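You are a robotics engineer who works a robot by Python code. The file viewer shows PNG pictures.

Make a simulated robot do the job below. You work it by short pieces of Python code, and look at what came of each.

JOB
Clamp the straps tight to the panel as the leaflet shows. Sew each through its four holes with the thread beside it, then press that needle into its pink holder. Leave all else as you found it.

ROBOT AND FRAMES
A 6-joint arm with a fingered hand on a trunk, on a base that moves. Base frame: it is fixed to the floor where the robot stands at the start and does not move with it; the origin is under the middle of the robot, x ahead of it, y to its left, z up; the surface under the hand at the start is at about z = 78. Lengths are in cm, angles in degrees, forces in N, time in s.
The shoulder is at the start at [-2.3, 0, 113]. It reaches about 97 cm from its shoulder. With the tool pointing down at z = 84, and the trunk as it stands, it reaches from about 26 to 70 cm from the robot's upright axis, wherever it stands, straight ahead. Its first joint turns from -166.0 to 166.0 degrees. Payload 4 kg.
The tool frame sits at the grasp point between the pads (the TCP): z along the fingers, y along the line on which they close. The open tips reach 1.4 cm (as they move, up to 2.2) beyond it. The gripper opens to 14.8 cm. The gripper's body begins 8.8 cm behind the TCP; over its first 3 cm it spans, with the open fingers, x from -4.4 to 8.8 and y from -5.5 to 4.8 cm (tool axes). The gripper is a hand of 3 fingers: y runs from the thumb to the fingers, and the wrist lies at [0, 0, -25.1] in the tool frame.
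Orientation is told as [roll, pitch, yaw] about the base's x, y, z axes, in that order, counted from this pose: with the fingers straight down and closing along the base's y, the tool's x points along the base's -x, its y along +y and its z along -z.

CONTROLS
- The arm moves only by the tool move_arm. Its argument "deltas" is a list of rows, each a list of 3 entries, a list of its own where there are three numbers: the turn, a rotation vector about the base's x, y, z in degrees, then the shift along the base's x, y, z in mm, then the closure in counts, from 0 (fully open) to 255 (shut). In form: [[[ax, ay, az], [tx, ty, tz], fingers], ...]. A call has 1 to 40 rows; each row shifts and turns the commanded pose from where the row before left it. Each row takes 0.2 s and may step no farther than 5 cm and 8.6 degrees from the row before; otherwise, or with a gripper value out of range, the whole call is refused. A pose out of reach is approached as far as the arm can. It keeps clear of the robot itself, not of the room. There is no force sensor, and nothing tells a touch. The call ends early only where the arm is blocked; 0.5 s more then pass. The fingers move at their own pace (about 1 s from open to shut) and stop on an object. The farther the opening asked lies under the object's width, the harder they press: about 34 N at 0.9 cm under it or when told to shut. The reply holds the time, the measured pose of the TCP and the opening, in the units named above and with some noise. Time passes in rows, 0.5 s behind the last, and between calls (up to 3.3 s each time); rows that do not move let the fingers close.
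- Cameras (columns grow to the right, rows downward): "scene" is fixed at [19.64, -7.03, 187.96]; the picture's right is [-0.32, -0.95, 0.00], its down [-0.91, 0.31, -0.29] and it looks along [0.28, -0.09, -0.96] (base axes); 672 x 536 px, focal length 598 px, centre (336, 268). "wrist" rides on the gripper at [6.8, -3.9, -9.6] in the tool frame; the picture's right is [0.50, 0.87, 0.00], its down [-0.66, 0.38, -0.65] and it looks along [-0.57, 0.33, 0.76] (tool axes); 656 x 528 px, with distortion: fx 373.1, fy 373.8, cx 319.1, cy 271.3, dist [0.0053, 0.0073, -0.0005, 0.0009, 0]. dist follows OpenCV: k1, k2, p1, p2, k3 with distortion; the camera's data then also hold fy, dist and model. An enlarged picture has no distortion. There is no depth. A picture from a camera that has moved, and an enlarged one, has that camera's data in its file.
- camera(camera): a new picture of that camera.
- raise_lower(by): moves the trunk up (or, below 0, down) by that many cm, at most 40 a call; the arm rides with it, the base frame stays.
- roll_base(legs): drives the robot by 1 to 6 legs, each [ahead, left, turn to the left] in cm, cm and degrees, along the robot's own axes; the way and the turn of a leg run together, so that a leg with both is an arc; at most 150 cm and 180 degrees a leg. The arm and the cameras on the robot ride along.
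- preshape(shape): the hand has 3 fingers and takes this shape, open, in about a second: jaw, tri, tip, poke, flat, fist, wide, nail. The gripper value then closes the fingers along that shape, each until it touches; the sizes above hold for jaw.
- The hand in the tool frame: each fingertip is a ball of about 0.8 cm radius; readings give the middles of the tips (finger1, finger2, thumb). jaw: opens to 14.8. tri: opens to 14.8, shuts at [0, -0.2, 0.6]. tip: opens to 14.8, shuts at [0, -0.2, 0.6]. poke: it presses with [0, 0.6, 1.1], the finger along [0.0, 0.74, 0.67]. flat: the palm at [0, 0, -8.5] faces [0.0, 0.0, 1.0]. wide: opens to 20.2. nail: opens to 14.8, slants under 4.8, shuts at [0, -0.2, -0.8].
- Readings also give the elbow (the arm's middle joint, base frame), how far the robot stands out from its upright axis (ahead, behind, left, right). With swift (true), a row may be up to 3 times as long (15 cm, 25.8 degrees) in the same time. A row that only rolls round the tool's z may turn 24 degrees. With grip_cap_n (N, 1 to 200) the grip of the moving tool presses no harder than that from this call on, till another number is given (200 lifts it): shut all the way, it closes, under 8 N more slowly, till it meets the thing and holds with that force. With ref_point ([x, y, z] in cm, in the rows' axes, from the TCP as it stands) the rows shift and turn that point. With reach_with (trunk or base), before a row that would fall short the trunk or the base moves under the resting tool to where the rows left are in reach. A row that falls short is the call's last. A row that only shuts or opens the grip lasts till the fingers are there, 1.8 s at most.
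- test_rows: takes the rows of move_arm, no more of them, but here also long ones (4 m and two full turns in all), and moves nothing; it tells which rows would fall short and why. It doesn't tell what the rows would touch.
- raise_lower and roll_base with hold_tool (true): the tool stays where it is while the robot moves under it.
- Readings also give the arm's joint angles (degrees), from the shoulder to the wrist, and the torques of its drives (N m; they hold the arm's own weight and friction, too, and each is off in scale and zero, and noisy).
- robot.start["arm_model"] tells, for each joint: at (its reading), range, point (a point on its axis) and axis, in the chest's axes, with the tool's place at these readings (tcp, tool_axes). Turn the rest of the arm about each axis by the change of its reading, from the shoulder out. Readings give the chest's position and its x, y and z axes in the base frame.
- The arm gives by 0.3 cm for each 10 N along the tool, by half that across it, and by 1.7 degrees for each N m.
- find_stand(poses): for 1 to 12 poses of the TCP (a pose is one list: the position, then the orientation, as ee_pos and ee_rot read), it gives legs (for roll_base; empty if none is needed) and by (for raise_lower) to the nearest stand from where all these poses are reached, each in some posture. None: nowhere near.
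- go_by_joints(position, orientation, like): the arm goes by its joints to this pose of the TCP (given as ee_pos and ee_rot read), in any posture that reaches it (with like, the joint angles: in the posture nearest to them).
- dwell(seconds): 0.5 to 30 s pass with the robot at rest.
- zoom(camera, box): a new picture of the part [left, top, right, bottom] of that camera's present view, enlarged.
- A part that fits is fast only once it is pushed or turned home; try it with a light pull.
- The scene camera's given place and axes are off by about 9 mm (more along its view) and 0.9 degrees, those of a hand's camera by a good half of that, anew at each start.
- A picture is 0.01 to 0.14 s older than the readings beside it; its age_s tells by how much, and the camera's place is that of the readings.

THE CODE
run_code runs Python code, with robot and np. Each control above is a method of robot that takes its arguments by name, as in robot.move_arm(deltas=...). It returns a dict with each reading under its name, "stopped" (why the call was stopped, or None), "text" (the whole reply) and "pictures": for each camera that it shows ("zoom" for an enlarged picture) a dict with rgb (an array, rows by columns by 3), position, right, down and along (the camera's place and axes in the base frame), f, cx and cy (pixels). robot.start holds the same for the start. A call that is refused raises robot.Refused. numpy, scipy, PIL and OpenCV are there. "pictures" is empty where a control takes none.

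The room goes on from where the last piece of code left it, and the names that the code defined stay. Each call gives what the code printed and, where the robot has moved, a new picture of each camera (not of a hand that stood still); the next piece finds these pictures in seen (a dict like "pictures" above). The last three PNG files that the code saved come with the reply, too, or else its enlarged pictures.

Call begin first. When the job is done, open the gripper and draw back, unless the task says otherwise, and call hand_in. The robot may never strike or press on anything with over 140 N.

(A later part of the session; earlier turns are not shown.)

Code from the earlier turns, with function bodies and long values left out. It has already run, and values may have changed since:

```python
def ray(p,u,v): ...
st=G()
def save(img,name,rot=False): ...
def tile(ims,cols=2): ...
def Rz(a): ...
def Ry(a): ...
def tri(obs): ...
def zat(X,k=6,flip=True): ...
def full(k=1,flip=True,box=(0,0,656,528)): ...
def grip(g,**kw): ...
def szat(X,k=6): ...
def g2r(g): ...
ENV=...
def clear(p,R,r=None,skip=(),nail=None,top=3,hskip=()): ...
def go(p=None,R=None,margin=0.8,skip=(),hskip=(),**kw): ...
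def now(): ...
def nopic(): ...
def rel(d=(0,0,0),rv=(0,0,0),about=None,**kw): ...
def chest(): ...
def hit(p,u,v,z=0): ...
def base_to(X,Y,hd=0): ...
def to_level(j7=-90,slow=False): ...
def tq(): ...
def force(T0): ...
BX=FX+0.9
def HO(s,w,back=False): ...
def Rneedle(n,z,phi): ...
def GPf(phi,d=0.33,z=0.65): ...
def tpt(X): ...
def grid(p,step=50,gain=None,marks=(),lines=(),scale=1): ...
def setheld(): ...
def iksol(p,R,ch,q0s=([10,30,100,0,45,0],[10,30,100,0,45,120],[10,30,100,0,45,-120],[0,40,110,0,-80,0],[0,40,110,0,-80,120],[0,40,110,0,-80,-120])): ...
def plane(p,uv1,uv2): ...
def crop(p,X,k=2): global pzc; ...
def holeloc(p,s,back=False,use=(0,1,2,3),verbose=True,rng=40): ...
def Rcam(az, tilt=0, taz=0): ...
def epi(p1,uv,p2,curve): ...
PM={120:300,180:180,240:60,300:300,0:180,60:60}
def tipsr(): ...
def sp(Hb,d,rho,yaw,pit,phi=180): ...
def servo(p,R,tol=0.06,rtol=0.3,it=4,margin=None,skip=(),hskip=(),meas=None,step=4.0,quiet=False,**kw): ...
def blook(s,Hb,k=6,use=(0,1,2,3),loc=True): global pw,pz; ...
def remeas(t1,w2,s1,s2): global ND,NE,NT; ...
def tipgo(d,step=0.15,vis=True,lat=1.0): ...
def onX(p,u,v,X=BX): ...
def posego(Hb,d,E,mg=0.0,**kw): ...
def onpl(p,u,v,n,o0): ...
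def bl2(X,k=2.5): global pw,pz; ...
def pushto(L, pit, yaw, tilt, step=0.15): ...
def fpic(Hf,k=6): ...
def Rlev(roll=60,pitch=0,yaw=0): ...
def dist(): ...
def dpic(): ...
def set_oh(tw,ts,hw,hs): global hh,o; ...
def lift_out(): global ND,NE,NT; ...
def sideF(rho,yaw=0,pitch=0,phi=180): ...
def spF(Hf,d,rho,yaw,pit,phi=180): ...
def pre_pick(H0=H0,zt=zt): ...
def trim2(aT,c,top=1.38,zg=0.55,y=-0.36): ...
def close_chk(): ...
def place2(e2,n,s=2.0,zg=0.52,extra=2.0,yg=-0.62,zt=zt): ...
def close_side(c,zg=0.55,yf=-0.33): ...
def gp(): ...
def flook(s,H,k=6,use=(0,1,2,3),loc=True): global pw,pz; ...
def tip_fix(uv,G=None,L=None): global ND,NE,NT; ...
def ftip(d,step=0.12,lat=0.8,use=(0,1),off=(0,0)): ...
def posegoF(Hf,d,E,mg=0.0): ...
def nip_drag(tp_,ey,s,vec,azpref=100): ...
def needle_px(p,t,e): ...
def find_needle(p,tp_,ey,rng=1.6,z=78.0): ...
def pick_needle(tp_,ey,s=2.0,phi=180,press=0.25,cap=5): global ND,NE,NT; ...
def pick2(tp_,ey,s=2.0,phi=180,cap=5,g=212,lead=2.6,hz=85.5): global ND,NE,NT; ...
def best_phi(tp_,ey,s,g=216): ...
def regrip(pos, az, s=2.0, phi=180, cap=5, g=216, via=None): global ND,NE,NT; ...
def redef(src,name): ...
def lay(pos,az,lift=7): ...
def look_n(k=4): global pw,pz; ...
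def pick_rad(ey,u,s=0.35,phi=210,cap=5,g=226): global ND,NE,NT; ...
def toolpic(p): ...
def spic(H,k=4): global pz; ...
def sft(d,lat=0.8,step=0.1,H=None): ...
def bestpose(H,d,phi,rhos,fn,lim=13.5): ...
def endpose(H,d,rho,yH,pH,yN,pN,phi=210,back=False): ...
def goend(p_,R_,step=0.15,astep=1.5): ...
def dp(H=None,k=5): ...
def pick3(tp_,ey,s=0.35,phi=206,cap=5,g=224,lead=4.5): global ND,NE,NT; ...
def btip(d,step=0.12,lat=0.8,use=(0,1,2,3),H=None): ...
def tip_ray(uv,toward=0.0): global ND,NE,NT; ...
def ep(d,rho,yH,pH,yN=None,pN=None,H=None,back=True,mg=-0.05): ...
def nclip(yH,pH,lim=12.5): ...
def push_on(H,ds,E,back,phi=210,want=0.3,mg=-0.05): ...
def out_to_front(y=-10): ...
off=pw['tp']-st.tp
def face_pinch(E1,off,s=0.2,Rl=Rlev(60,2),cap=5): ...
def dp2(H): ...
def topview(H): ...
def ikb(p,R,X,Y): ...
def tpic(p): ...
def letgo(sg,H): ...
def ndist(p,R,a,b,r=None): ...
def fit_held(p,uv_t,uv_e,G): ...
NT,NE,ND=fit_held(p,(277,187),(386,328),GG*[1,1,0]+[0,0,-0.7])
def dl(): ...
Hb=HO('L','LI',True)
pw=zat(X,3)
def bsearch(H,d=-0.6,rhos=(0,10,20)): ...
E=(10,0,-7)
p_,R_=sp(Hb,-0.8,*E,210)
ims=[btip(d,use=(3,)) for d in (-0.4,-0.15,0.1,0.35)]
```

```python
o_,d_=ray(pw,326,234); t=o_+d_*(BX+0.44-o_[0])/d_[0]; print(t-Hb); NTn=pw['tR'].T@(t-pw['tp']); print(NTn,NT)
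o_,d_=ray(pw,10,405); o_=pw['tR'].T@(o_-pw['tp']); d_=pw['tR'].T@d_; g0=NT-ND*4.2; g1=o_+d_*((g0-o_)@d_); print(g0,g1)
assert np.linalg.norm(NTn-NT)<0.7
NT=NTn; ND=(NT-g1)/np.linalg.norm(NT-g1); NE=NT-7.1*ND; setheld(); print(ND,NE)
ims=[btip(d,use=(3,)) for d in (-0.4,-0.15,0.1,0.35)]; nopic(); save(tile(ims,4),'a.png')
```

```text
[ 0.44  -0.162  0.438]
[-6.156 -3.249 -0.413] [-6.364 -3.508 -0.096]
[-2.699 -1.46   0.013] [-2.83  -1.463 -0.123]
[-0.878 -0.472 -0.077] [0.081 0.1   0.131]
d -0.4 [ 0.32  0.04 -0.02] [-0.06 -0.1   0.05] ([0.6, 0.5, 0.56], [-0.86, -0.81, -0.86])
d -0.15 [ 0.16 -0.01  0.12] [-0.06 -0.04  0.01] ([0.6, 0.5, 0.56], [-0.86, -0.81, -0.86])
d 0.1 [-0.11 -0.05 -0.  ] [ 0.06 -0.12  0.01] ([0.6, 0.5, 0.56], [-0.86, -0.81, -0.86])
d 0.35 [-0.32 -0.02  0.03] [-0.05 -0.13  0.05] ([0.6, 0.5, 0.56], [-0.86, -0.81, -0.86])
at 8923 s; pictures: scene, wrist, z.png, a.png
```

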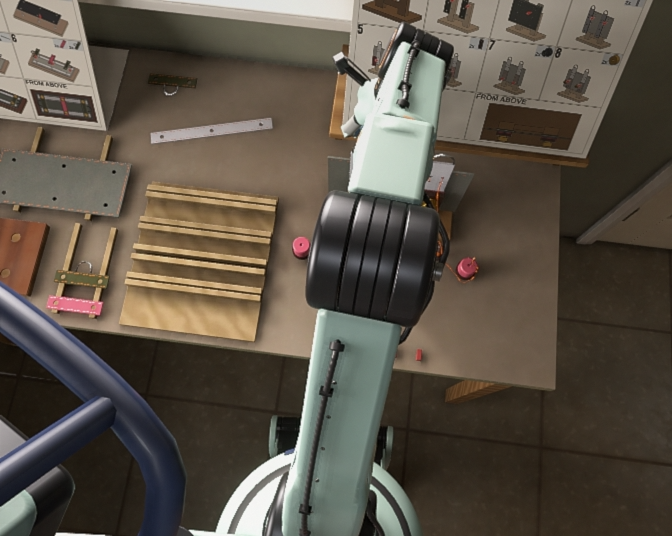

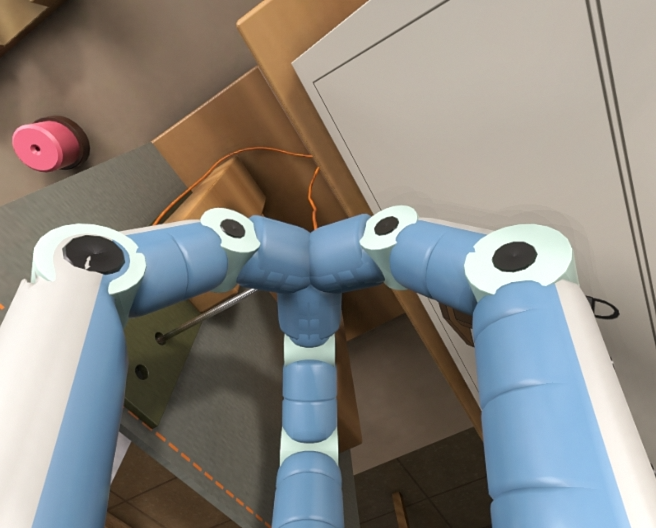

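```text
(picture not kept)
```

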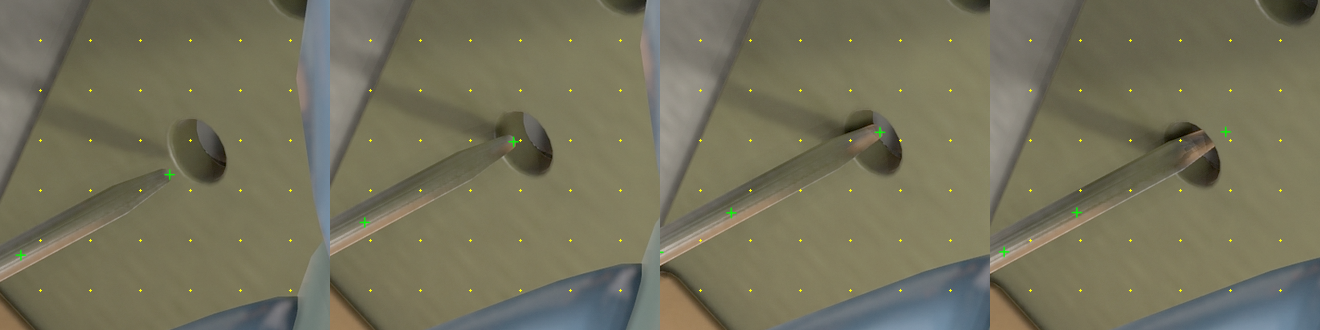

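```python
ims=[btip(d,use=(1,),lat=0.6,H=Hb+[0,0.04,0]) for d in (0.6,0.85,1.15,1.55)]; nopic(); save(tile(ims,4),'a.png')
```

```text
d 0.6 [-0.58  0.06 -0.14] [-0.03 -0.11  0.07] ([0.6, 0.5, 0.56], [-0.86, -0.81, -0.86])
d 0.85 [-0.89  0.04  0.01] [-0.   -0.06  0.05] ([0.6, 0.5, 0.56], [-0.86, -0.81, -0.86])
d 1.15 [-1.03  0.03 -0.09] [ 0.01 -0.12  0.07] ([0.6, 0.5, 0.56], [-0.86, -0.81, -0.86])
d 1.55 [-1.73 -0.09 -0.03] [-0.07 -0.1   0.04] ([0.6, 0.5, 0.56], [-0.86, -0.81, -0.86])
at 8929 s; pictures: scene, wrist, z.png, a.png
```

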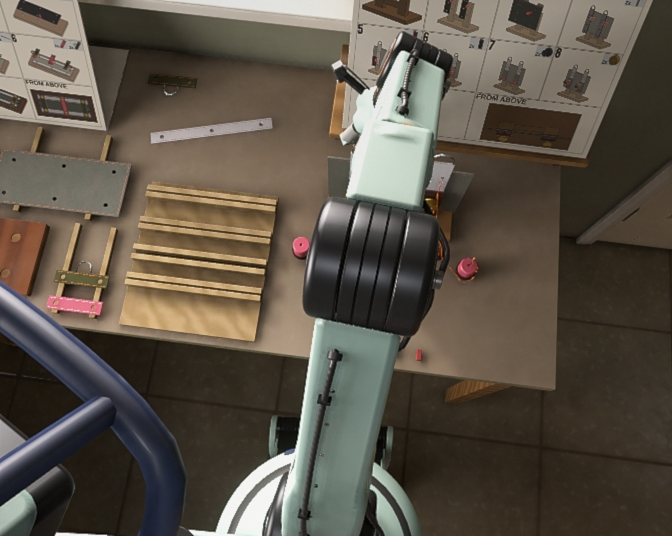

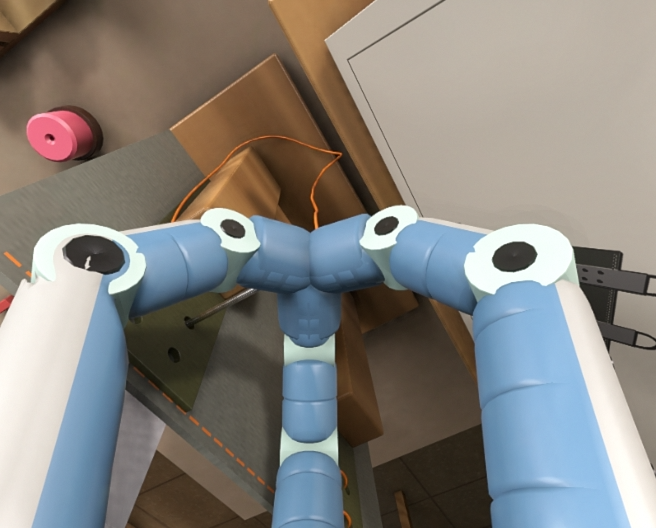

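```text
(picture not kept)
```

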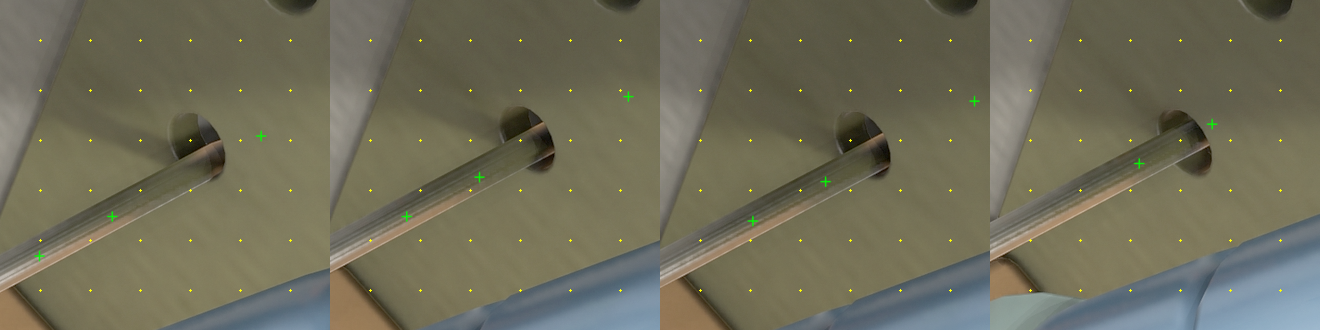

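```python
grip(255,grip_cap_n=6); T0=tq(); E,ims=push_on(Hb,(2.3,3.0,3.5,3.9,4.3,4.65,4.95,5.2),E,True); print(force(T0).round(0)); nopic(); save(tile(ims,4),'a.png')
```

```text
2.3 (0.34, 'SL', 'palm') (np.int64(20), np.int64(6), np.int64(-1))
[ 0.06 -0.05  0.11] (0.46, 'SL', 'palm') ([0.6, 0.5, 0.56], [-0.86, -0.81, -0.86])
3.0 (1.15, 'SL', 'th1') (np.int64(30), np.int64(9), np.int64(5))
[-0.01 -0.02 -0.16] (1.11, 'SL', 'th1') ([0.6, 0.5, 0.56], [-0.86, -0.81, -0.86])
3.5 (1.06, 'PJ', 'f21') (np.int64(30), np.int64(9), np.int64(11))
[-0.12 -0.    0.06] (0.96, 'PJ', 'f21') ([0.6, 0.5, 0.56], [-0.86, -0.81, -0.86])
3.9 (0.87, 'GL', 'th1') (np.int64(35), np.int64(12), np.int64(11))
[ 0.06  0.1  -0.  ] (0.94, 'GL', 'th1') ([0.6, 0.5, 0.56], [-0.86, -0.81, -0.86])
4.3 (0.67, 'PJ', 'f21') (np.int64(35), np.int64(12), np.int64(17))
[ 0.02 -0.15 -0.04] (0.68, 'PJ', 'f21') ([0.6, 0.6, 0.56], [-0.86, -0.91, -0.86])
4.65 (0.53, 'PJ', 'f21') (np.int64(40), np.int64(15), np.int64(17))
[-0.03  0.1   0.09] (0.52, 'PJ', 'f21') ([0.6, 0.6, 0.56], [-0.86, -0.91, -0.86])
4.95 (0.41, 'GL', 'th2') (np.int64(45), np.int64(18), np.int64(17))
[ 0.15  0.04 -0.13] (0.52, 'GL', 'th1') ([0.6, 0.6, 0.56], [-0.86, -0.91, -0.86])
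5.2 (0.29, 'GL', 'th2') (np.int64(35), np.int64(18), np.int64(23))
[-0.26 -0.07  0.06] (0.05, 'GL', 'th2') ([0.6, 0.54, 0.56], [-0.86, -0.79, -0.86])
[  5.   0. -10.]
at 8947 s; pictures: scene, wrist, z.png, a.png
```

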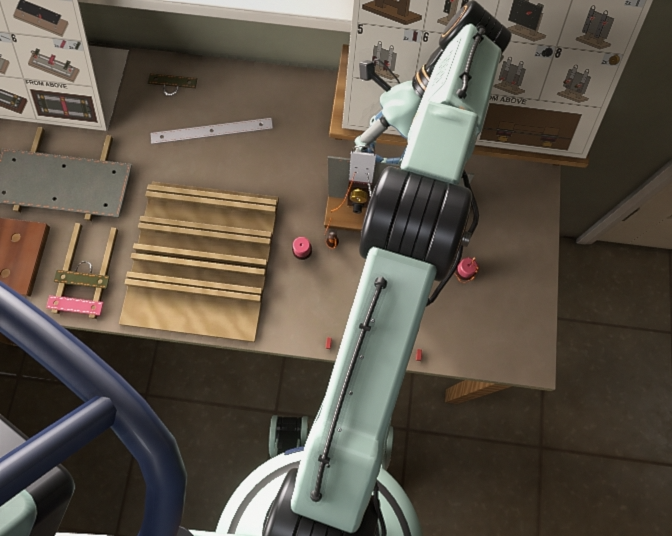

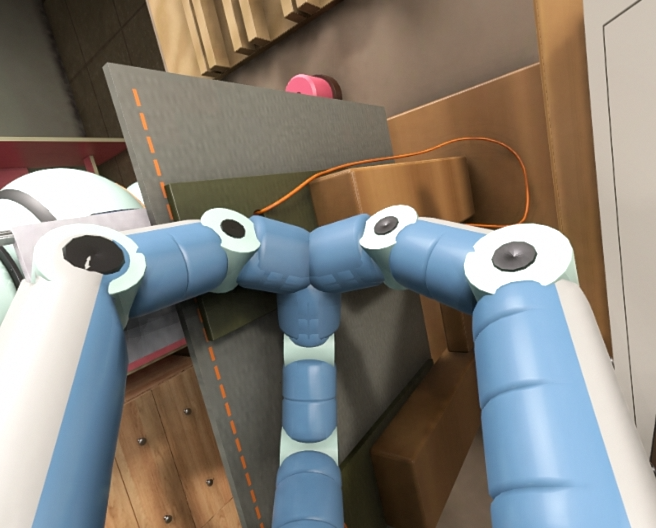

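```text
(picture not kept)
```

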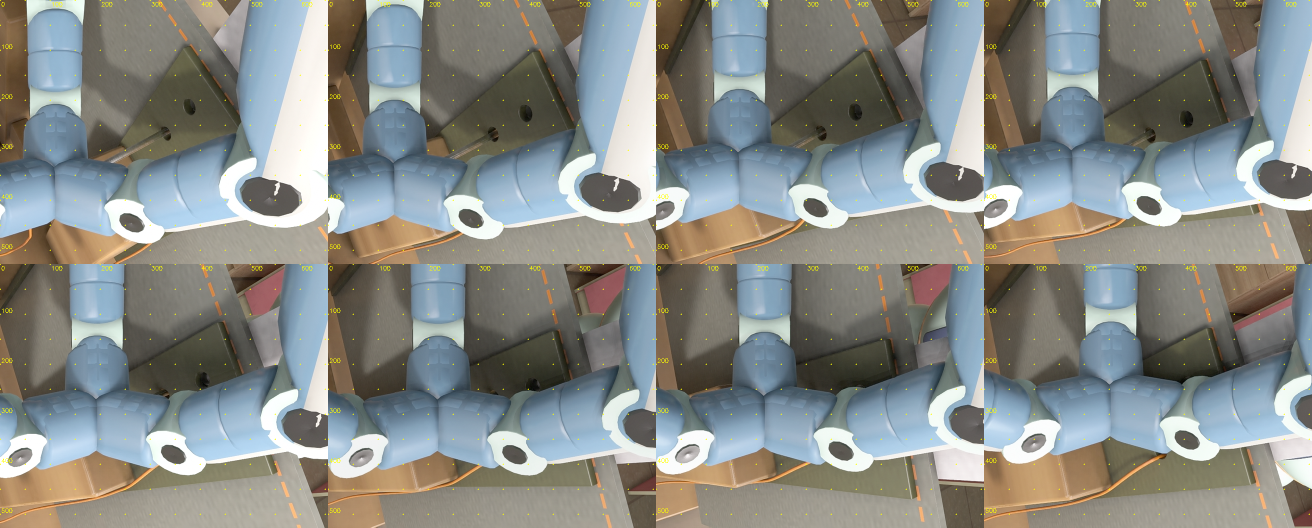

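```python
ims=letgo(-1,Hb); rel([0.5,0,2.5],step=0.7); now(); print(st.tp); go([68.5,2,104],Rcam(60,10,0),margin=0.0,quiet=True,step=1.5); now(); a3=grid(zat(Hb+[1,0,-3],1.5),gain=1.5)
go([68.5,16,104],Rcam(60,5,0),margin=0.0,quiet=True,step=2); now(); a4=grid(szat(np.array([62,2,92]),6),gain=1.3); nopic(); save(tile([a3,a4]),'a.png')
```

```text
[ 68.38    2.2   102.695]
at 8966 s; pictures: scene, wrist, z.png, a.png
```

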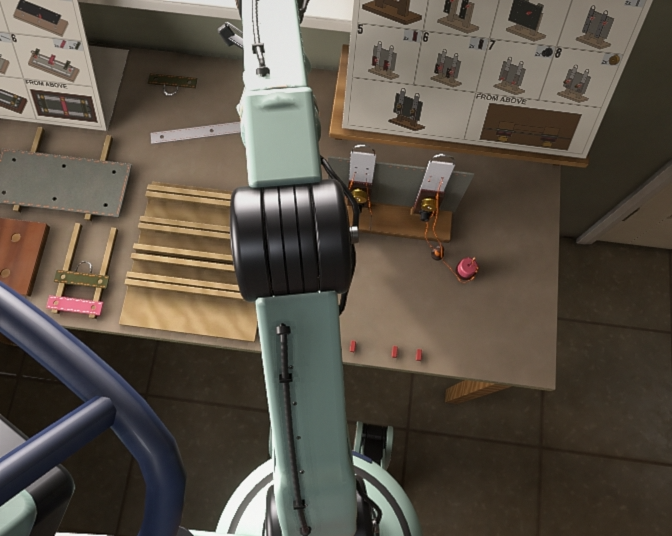

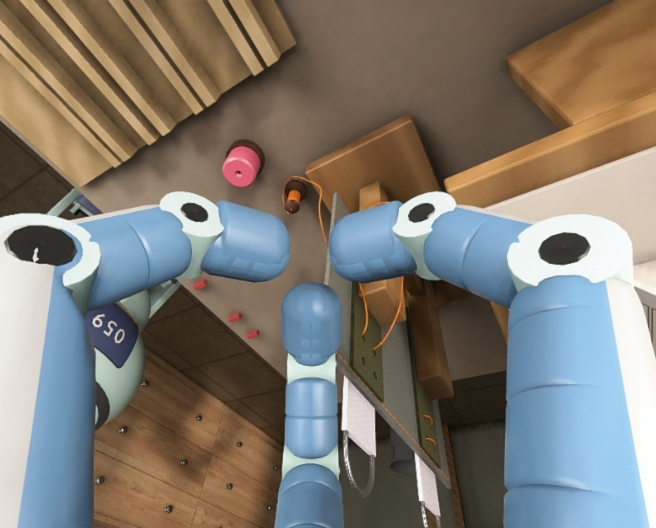

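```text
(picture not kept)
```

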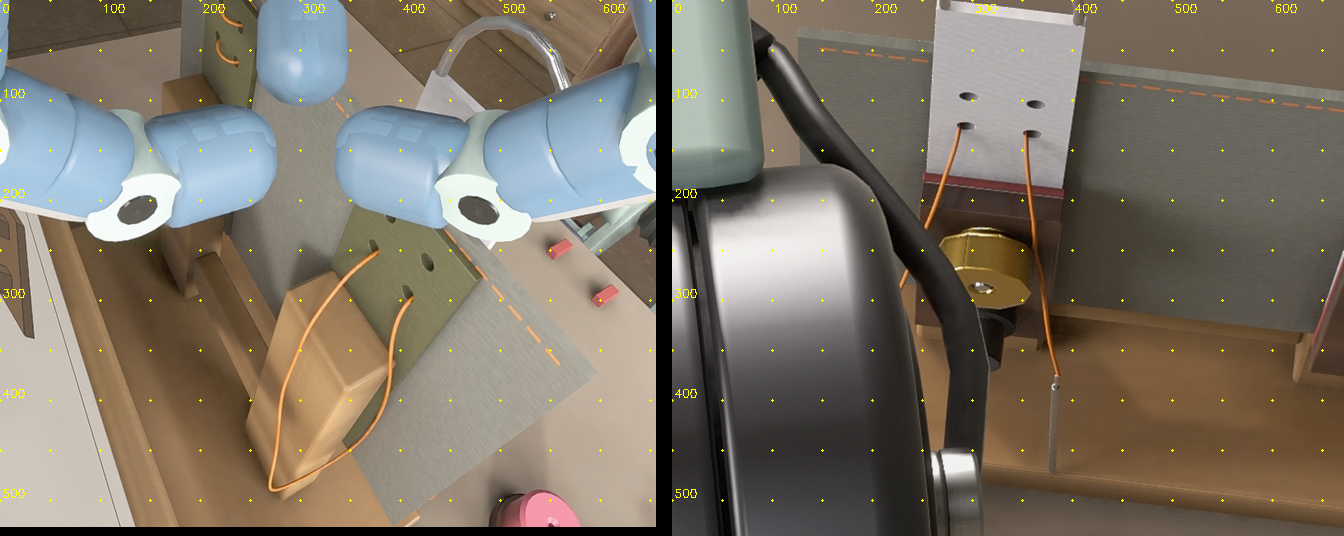

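```python
go([58,16,108],Rcam(75,0,0),quiet=True); go([50,8,110],Rcam(90,5,180),quiet=True)
base_to(-5,-9.8); now(); print(st.tp); to_level(60); print(st.tp,st.last['joint angles'])
go([52,-1,91],Rlev(75,10),quiet=True); now(); print(st.last['joint angles']); X=np.array([61.3,0.3,84.5]); pw=zat(X,2); pz=crop(szat(X,6),X,2); nopic(); save(tile([grid(pw,gain=1.3),grid(pz,gain=1.3)]),'a.png')
```

```text
base [ -4.79 -10.17   0.  ] 2.379999999999999 None
[ 31.196  -4.581 110.068]
t 8980.3 W [ 39.25  -8.7  100.96] [   9.9   11.5 -136.7] w 1.51 J [0, 5, 119, 0, 32, 50]
t 8983.0 W [50.59 -8.26 99.88] [ 78.5  59.8 -98. ] w 1.51 J [0, 32, 135, 0, -80, 60]
[50.582 -8.09  99.821] [-0.2, 31.7, 0.0, 135.2, 0.2, -79.8, 60.2]
[-11.8, 44.9, 0.0, 126.1, 13.9, -80.1, 73.3]
at 8986 s; pictures: scene, wrist, z.png, a.png
```

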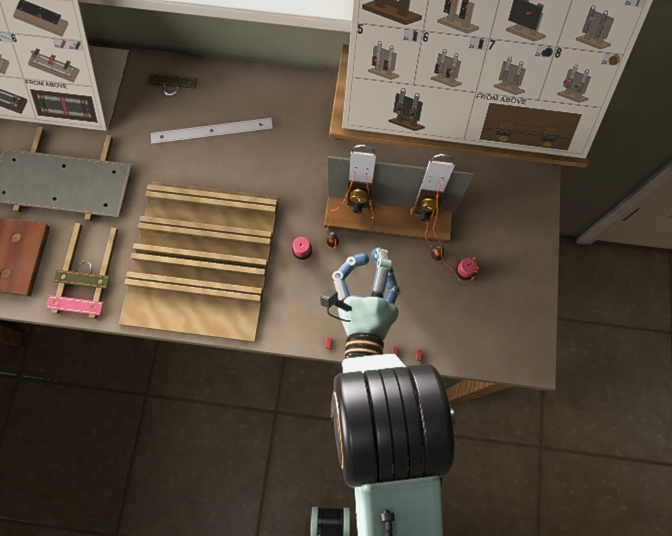

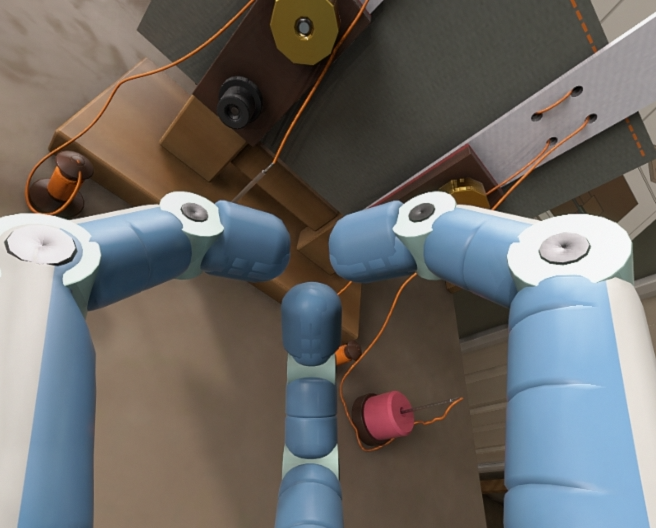

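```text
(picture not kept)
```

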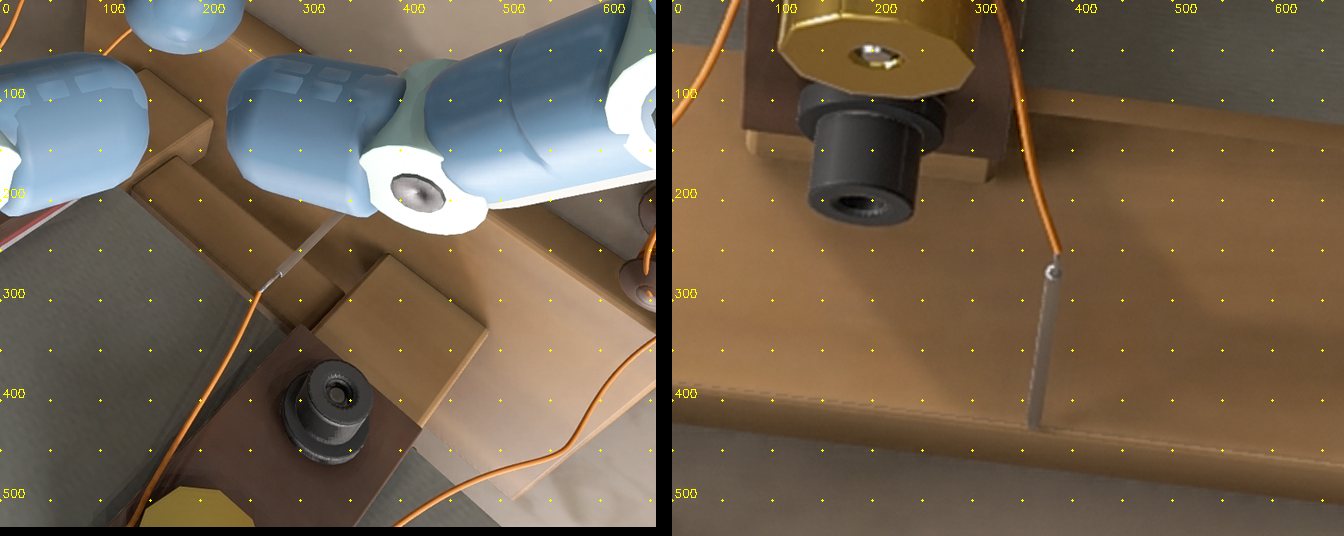

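```python
E1,er=tri([(pw,261,292),(pz,385,254)]); S1,er2=tri([(pw,281,274),(pz,381,272)]); print(E1,er,S1,er2)
n=np.cross(plane(pw,(281,274),(340,218)),plane(pz,(381,272),(362,428))); n/=np.linalg.norm(n); n*=-np.sign(n[2]); print(n,E1+7.1*n, hit(pz,362,428,79.7))
for yaw in (-10,0,10,20):
    R_=Rneedle(n,Rz(yaw)@np.array([1,0,0.0]),204); p_=E1+n*0.45-R_@np.array([0,0,-0.35]); print(yaw,p_.round(2),clear(p_,R_,r=g2r(226),top=2),iksol(p_,R_,chest())[-1:])
```

```text
[60.626 -0.273 87.077] [0.048, 0.048] [60.675 -0.267 86.211] [0.046, 0.046]
[ 0.085 -0.021 -0.996] [61.229 -0.426 80.005] [60.559 -0.45  79.7  ]
-10 [61.01 -0.34 86.63] [(-0.35, 'capL', 'thtip'), (0.7, 'BL', 'thtip')] [([-15.0, 61.0, 100.0, 27.0, -82.0, 59.0], 33)]
0 [61.01 -0.28 86.63] [(-0.26, 'capL', 'thtip'), (0.88, 'studLL', 'thtip')] [([-10.0, 60.0, 103.0, 12.0, -82.0, 62.0], 33)]
10 [61.01 -0.22 86.63] [(-0.06, 'capL', 'thtip'), (1.02, 'studLL', 'thtip')] [([-5.0, 60.0, 104.0, -3.0, -82.0, 64.0], 33)]
20 [60.99 -0.16 86.63] [(0.18, 'capL', 'thtip'), (1.21, 'BL', 'f1tip')] [([-0.0, 60.0, 102.0, -18.0, -82.0, 66.0], 33)]
at 8986 s; pictures: none, as the robot has not moved
```

```python
n=np.array([0.02,-0.024,-1.0]); n/=np.linalg.norm(n); R_=Rneedle(n,Rz(22)@np.array([1,0,0.0]),205); p_=E1+n*0.45-R_@np.array([0,0,-0.35]); z=R_[:,2]; grip(226,grip_cap_n=5)
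go(p_-z*3,R_,quiet=True,step=1.5); servo(p_-z*1.6,R_,it=2,step=0.5); mk=[E1,S1,E1+n*3]; X=E1+n; a0=grid(zat(X,4),gain=1.3,marks=mk); a1=grid(crop(szat(X,6),X,3),gain=1.3,marks=mk)
servo(p_,R_,it=1,step=0.2); pw=zat(X,4); a2=grid(pw,gain=1.3,marks=mk+[tpt([0,0,-0.35])]); pz=crop(szat(X,6),X,3); a3=grid(pz,gain=1.3,marks=mk); nopic(); save(tile([a0,a1,a2,a3]),'a.png')
```

```text
servo 2 at [59.36 -0.85 86.76] err [ 0.12  0.1  -0.13] [ 0.03 -0.2  -0.1 ] w 1.68
servo 1 at [60.95 -0.28 86.59] err [0.01 0.13 0.04] [-0.02 -0.17 -0.1 ] w 1.68
at 9000 s; pictures: scene, wrist, z.png, a.png
```

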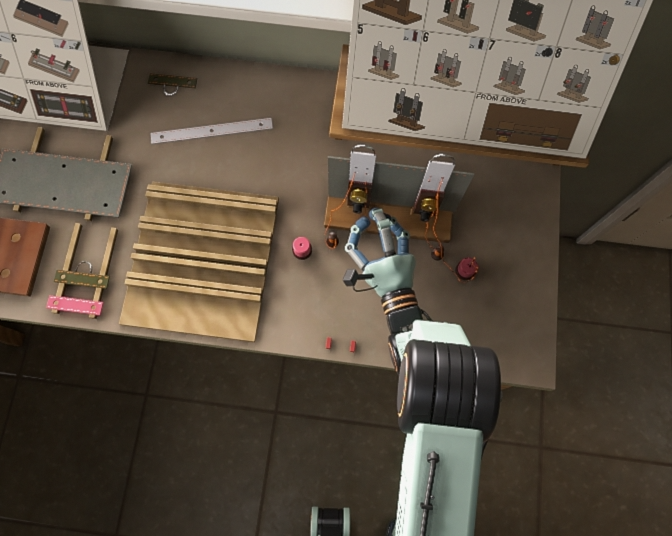

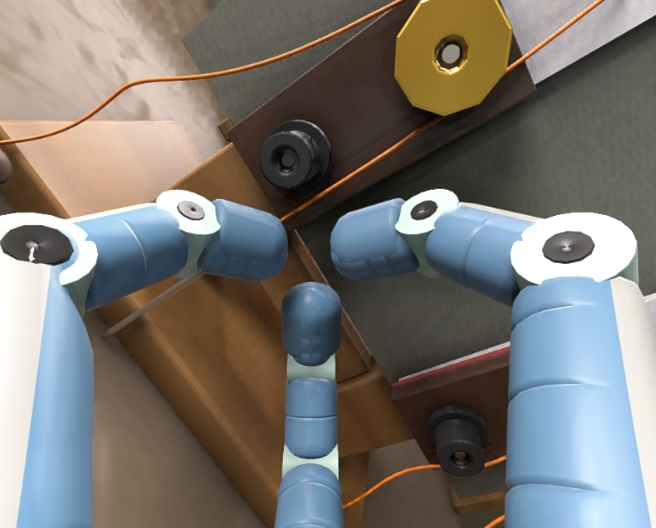

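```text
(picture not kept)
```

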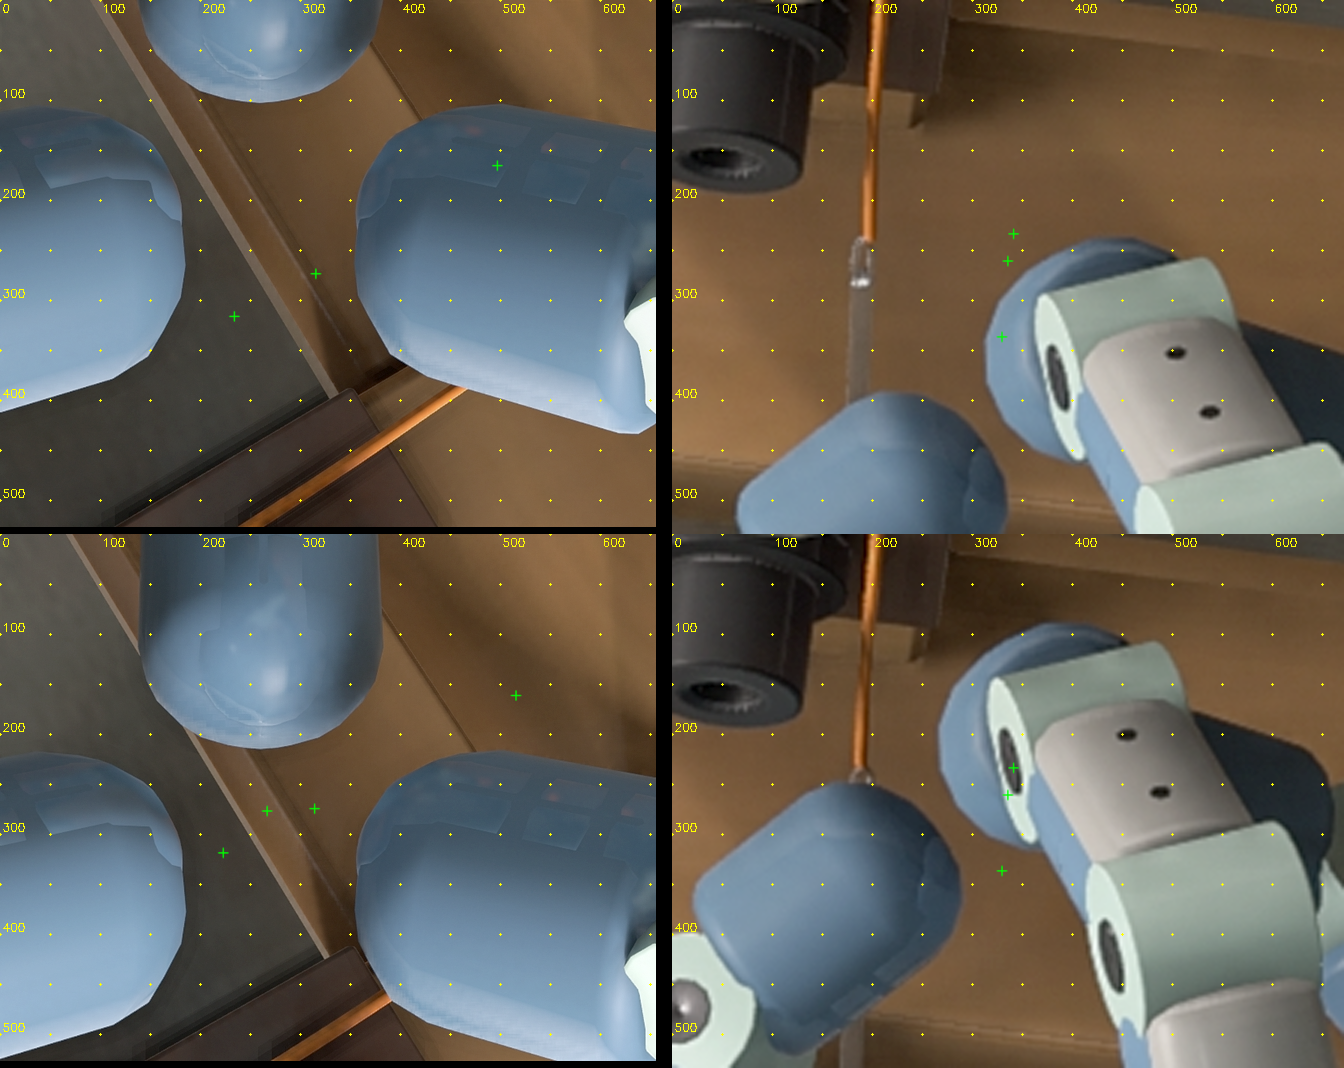

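```python
rel(-z*3,step=0.3); rel([-2,0.5,-2],step=0.6); robot.dwell(seconds=1.5); now(); X=np.array([60.6,1,82.5]); pw=zat(X,2); pz=crop(szat(X,6),X,2); nopic(); save(tile([grid(pw,gain=1.3),grid(pz,gain=1.3)]),'a.png')
```

```text
at 9009 s; pictures: scene, wrist, z.png, a.png
```

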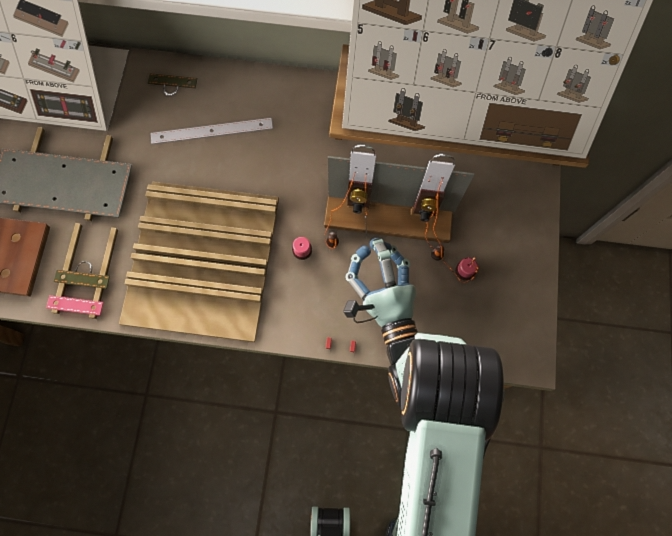

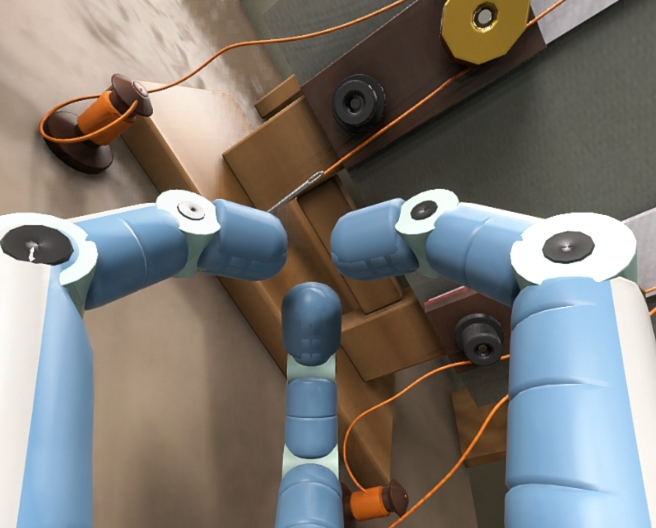

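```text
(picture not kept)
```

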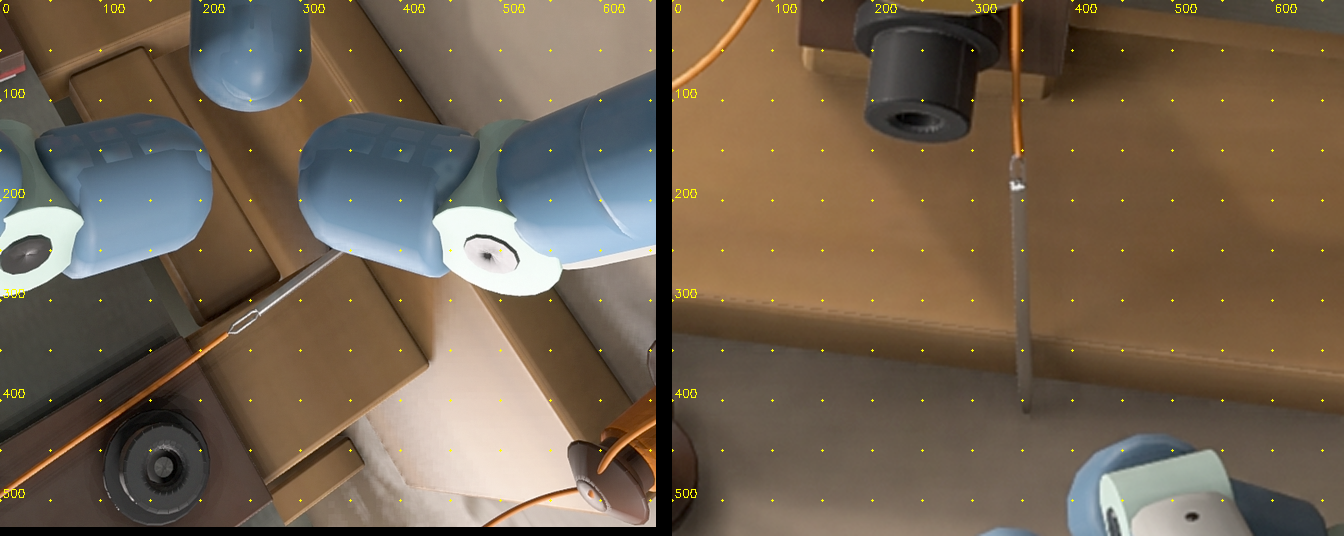

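```python
E1,er=tri([(pw,228,334),(pz,347,156)]); S1,er2=tri([(pw,256,313),(pz,346,186)]); Tp=hit(pz,354,412,77.95); n=(Tp-E1)/np.linalg.norm(Tp-E1); print(E1,er,S1,er2,Tp,np.linalg.norm(Tp-E1),n)
print(tri([(pw,164,467),(pz,244,121)]), np.linalg.norm(hit(pz,193,122,87.55)-hit(pz,298,122,87.55))/2)
ENV['capL']=(np.array([60.8,2.0,86.9]),np.array([62.5,3.3,88.2])); ENV['capL2']=(np.array([61.9,1.6,86.4]),np.array([62.5,3.8,88.6]))
for yaw in (0,10,20,30):
  for pit in (0,-8):
    R_=Rneedle(n,Rz(yaw)@Ry(pit)@np.array([1,0,0.0]),205); p_=E1+n*0.45-R_@np.array([0,0,-0.35]); print(yaw,pit,p_.round(2),clear(p_,R_,r=g2r(228),top=2),iksol(p_,R_,chest())[-1:])
```

```text
[61.494  1.135 84.952] [0.056, 0.056] [61.291  1.076 84.238] [0.044, 0.044] [59.931  0.409 77.95 ] 7.211158326861012 [-0.217 -0.101 -0.971]
(array([60.853,  2.673, 87.461]), [0.004, 0.004]) 0.7736561183489782
0 0 [61.75  1.09 84.52] [(-0.33, 'spoolL', 'th1'), (-0.11, 'capL', 'f1tip')] [([-12.0, 64.0, 99.0, 14.0, -82.0, 55.0], 33)]
0 -8 [61.74  1.09 84.56] [(-2.93, 'table', 'wrist'), (-0.86, 'spoolL', 'th1')] [([-11.0, 69.0, 94.0, 13.0, -90.0, 55.0], 25)]
10 0 [61.74  1.15 84.52] [(-0.02, 'capL2', 'f1tip'), (-0.01, 'spoolL', 'th1')] [([-7.0, 63.0, 100.0, -1.0, -82.0, 61.0], 33)]
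10 -8 [61.74  1.15 84.56] [(-2.93, 'table', 'wrist'), (-0.46, 'spoolL', 'th1')] [([-7.0, 69.0, 95.0, -2.0, -90.0, 60.0], 25)]
20 0 [61.73  1.21 84.52] [(0.02, 'capL2', 'f1tip'), (0.2, 'BL', 'f1tip')] [([-2.0, 64.0, 98.0, -17.0, -81.0, 66.0], 34)]
20 -8 [61.72  1.21 84.56] [(-2.93, 'table', 'wrist'), (0.24, 'capL2', 'f1tip')] [([-2.0, 69.0, 94.0, -16.0, -90.0, 66.0], 25)]
30 0 [61.7   1.26 84.52] [(0.04, 'capL2', 'f1tip'), (0.14, 'BL', 'f1tip')] [([3.0, 64.0, 95.0, -31.0, -80.0, 73.0], 35)]
30 -8 [61.7   1.26 84.56] [(-2.93, 'table', 'wrist'), (0.24, 'jigbase', 'f21')] [([3.0, 70.0, 90.0, -30.0, -88.0, 72.0], 27)]
at 9009 s; pictures: none, as the robot has not moved
```

```python
R_=Rneedle(n,Rz(25)@np.array([1,0,0.0]),205); p_=E1+n*0.52-R_@np.array([0,0,-0.25]); z=R_[:,2]; grip(228,grip_cap_n=5); print(clear(p_,R_))
go(p_-z*2.5,R_,quiet=True,step=1.5,margin=0.2); servo(p_-z*1.5,R_,it=1,step=0.5); mk=[E1,S1,E1+n*3]; X=E1+n; pw=zat(X,4); a0=grid(pw,gain=1.3,marks=mk); pz=crop(szat(X,6),X,3); a1=grid(pz,gain=1.3,marks=mk); nopic(); save(tile([a0,a1]),'a.png')
```

```text
[(0.15, 'capL2', 'f1tip'), (0.28, 'BL', 'f1tip'), (0.37, 'capL', 'f1tip')]
servo 1 at [60.17  0.4  84.55] err [ 0.08  0.16 -0.11] [ 0.07 -0.11  0.22] w 1.54
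at 9017 s; pictures: scene, wrist, z.png, a.png
```

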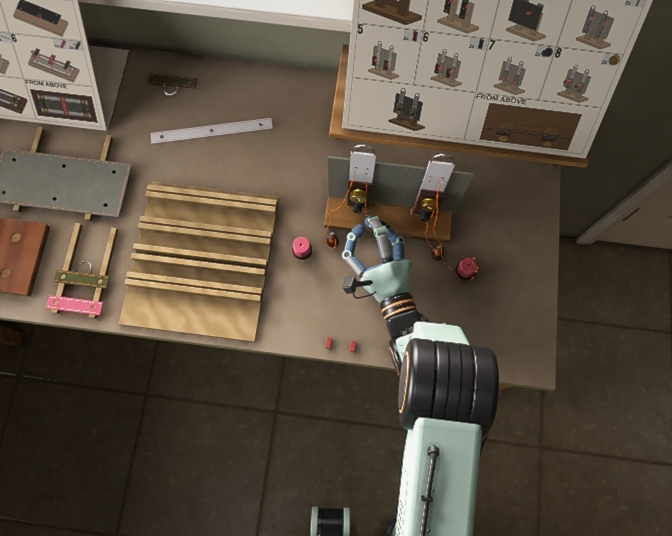

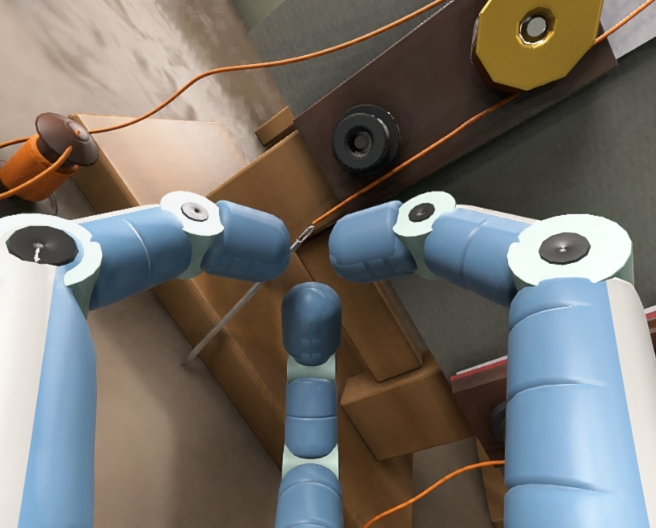

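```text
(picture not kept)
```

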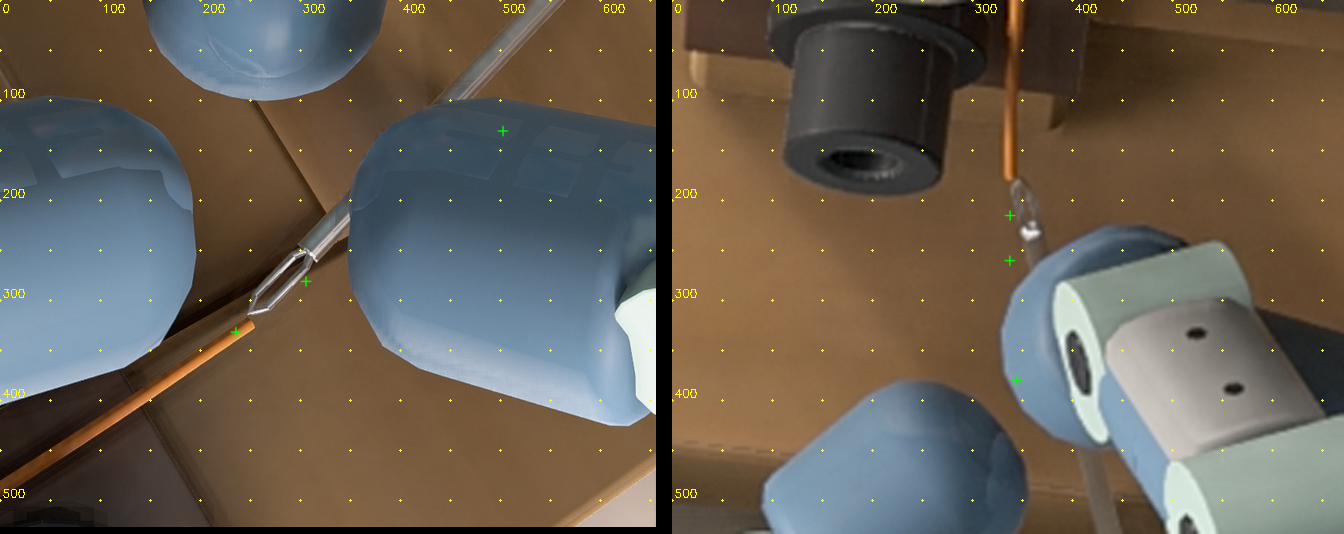

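```python
E1,er=tri([(pw,248,317),(pz,343,179)]); S1,er2=tri([(pw,308,254),(pz,358,231)]); n=np.cross(plane(pw,(308,254),(547,5)),plane(pz,(358,231),(435,525))); n/=np.linalg.norm(n); n*=-np.sign(n[2]); print(E1,er,S1,er2,n,E1+7.1*n)
res=[]
for s,phs in ((0.55,(205,)),(1.6,(180,240)),(2.2,(180,240)),(2.8,(180,240))):
  for ph in phs:
    for yaw in (0,15,30,45):
      for dp_ in (0,10,20):
        z=Rz(yaw)@np.array([1,0,0.0]); z=z-n*(z@n); z/=np.linalg.norm(z); z=z*np.cos(np.radians(dp_))-n*np.sin(np.radians(dp_)); R_=Rneedle(n,z,ph); G_=np.array([0,0,-0.25]) if s<1 else GPf(PM[ph],0.22,-0.5); p_=E1+n*s-R_@G_; res.append((clear(p_,R_,r=g2r(226),top=1)[0],s,ph,yaw,dp_))
for s in (0.55,1.6,2.2,2.8): print(*sorted([r for r in res if r[1]==s],reverse=True)[:3],sep='\n')
```

```text
[62.025  1.084 84.597] [0.039, 0.039] [61.767  0.873 83.886] [0.028, 0.028] [-0.296 -0.254 -0.921] [59.92  -0.719 78.061]
((-0.16, 'capL2', 'f1tip'), 0.55, 205, 15, 20)
((-0.22, 'BL', 'f1tip'), 0.55, 205, 30, 20)
((-0.4, 'BL', 'f1tip'), 0.55, 205, 45, 20)
((0.11, 'spoolL', 'th1'), 1.6, 180, 0, 10)
((0.05, 'capL', 'f12'), 1.6, 240, 45, 10)
((0.05, 'capL', 'f12'), 1.6, 240, 30, 10)
((0.2, 'capL', 'f11'), 2.2, 240, 45, 0)
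((0.11, 'spoolL', 'th1'), 2.2, 180, 0, 0)
((0.02, 'jigbase', 'thtip'), 2.2, 240, 45, 10)
((0.09, 'jigbase', 'thtip'), 2.8, 240, 45, 0)
((-0.17, 'jigbase', 'thtip'), 2.8, 240, 30, 0)
((-0.4, 'spoolL', 'th1'), 2.8, 180, 0, 0)
at 9017 s; pictures: none, as the robot has not moved
```

```python
z=st.tR[:,2]; rel(-z*4+[0,0,1],step=0.6); Rl=Rlev(60,3); go([57,0,93],Rl,quiet=True,step=2); go([60.3,1.6,96.3],Rl,quiet=True,step=1.5); now(); X=np.array([63,1.7,96]); pw=zat(X,3); pz=crop(szat(X,6),X,3); print(off); nopic(); save(tile([grid(pw,gain=1.3,marks=[HO('L','LI')]),grid(pz,gain=1.3,marks=[HO('L','LI')])]),'a.png')
```

```text
[-0.01   0.048  0.121]
at 9026 s; pictures: scene, wrist, z.png, a.png
```

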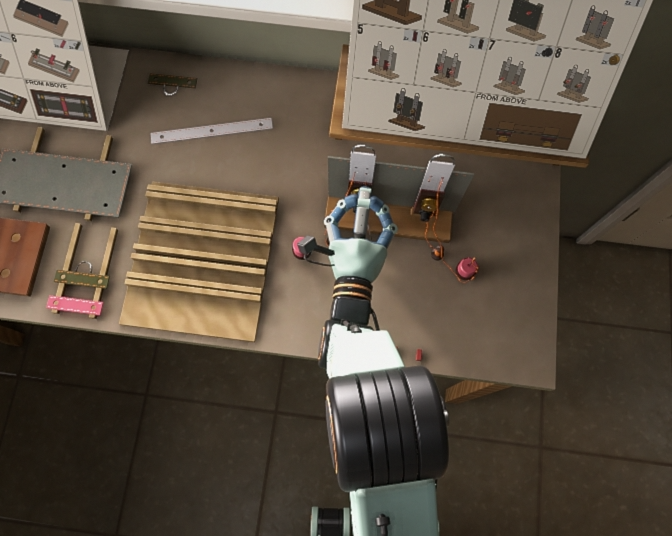

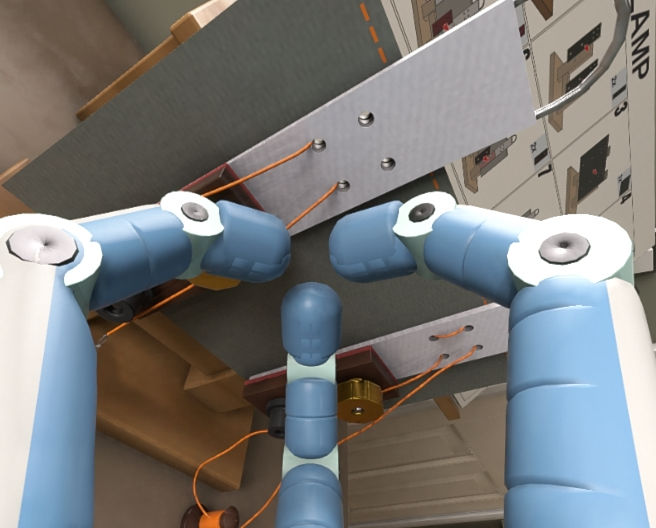

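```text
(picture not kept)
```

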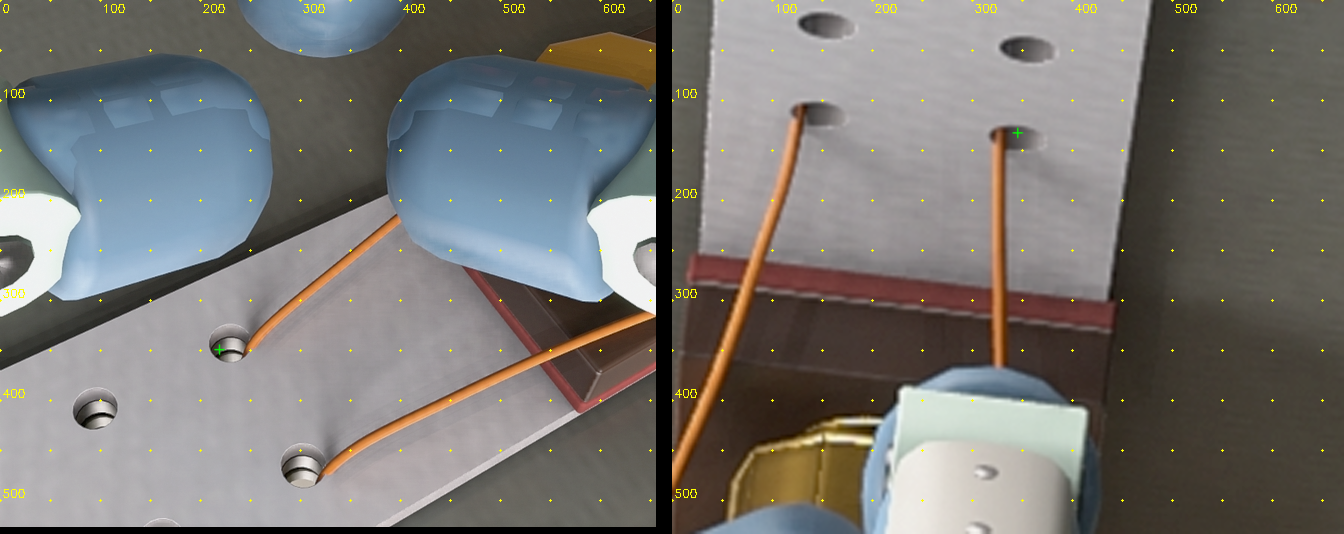

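```python
q=holeloc(pw,'L',False,use=(0,1)); offw=q['tp']-pw['tp']
pts=[epi(pw,uv,pz,[(326,135),(327,250),(329,365)])[0] for uv in ((270,322),(310,288),(350,255),(395,220))]; print(np.round(pts,2))
pts=np.array(pts)[::-1]; c=np.array([np.interp(96.0,pts[:,2],pts[:,0]),np.interp(96.0,pts[:,2],pts[:,1]),96.0]); print(c)
tg=np.array([63.4,c[1],96.3]); print(clear(tg,Rl,r=g2r(232)))
grip(232); servo(tg+[-1.0,0,0],Rl,it=1,step=0.5,quiet=True); T0=tq(); servo(tg,Rl,it=1,step=0.2); print(force(T0).round(1),tipsr())
a0=grid(zat(c,4),gain=1.2,marks=[c]); grip(255,grip_cap_n=5); robot.dwell(seconds=0.6); now(); print(tipsr(),st.tp.round(2))
rel([-3.5,-0.5,1.0],step=0.3); now(); print(tipsr()); a1=grid(full(),gain=1.2); a2=grid(szat(np.array([61,1,92]),6),gain=1.2); nopic(); save(tile([a0,a1,a2]),'a.png')
```

```text
holeloc [ 0.034 -0.009  0.156] score 0.066 (12, -5)
[[63.36  1.91 96.92]
 [63.13  1.85 96.32]
 [62.92  1.78 95.72]
 [62.72  1.71 95.02]]
[63.014  1.812 96.   ]
[(-0.25, 'SL', 'f1tip'), (-0.18, 'BL', 'th2'), (0.05, 'PJ', 'f1tip')]
servo 1 at [63.31  1.94 96.18] err [ 0.09 -0.12  0.12] [0.08 0.08 0.4 ] w 1.29
[-0.2  0.9  1.4] ([1.34, 1.48, 1.39], [-0.75, -0.77, -0.77])
([0.49, 0.71, 0.43], [-0.51, -0.47, -0.63]) [63.23  1.84 96.23]
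([0.49, 0.73, 0.43], [-0.51, -0.6, -0.62])
at 9043 s; pictures: scene, wrist, z.png, a.png
```

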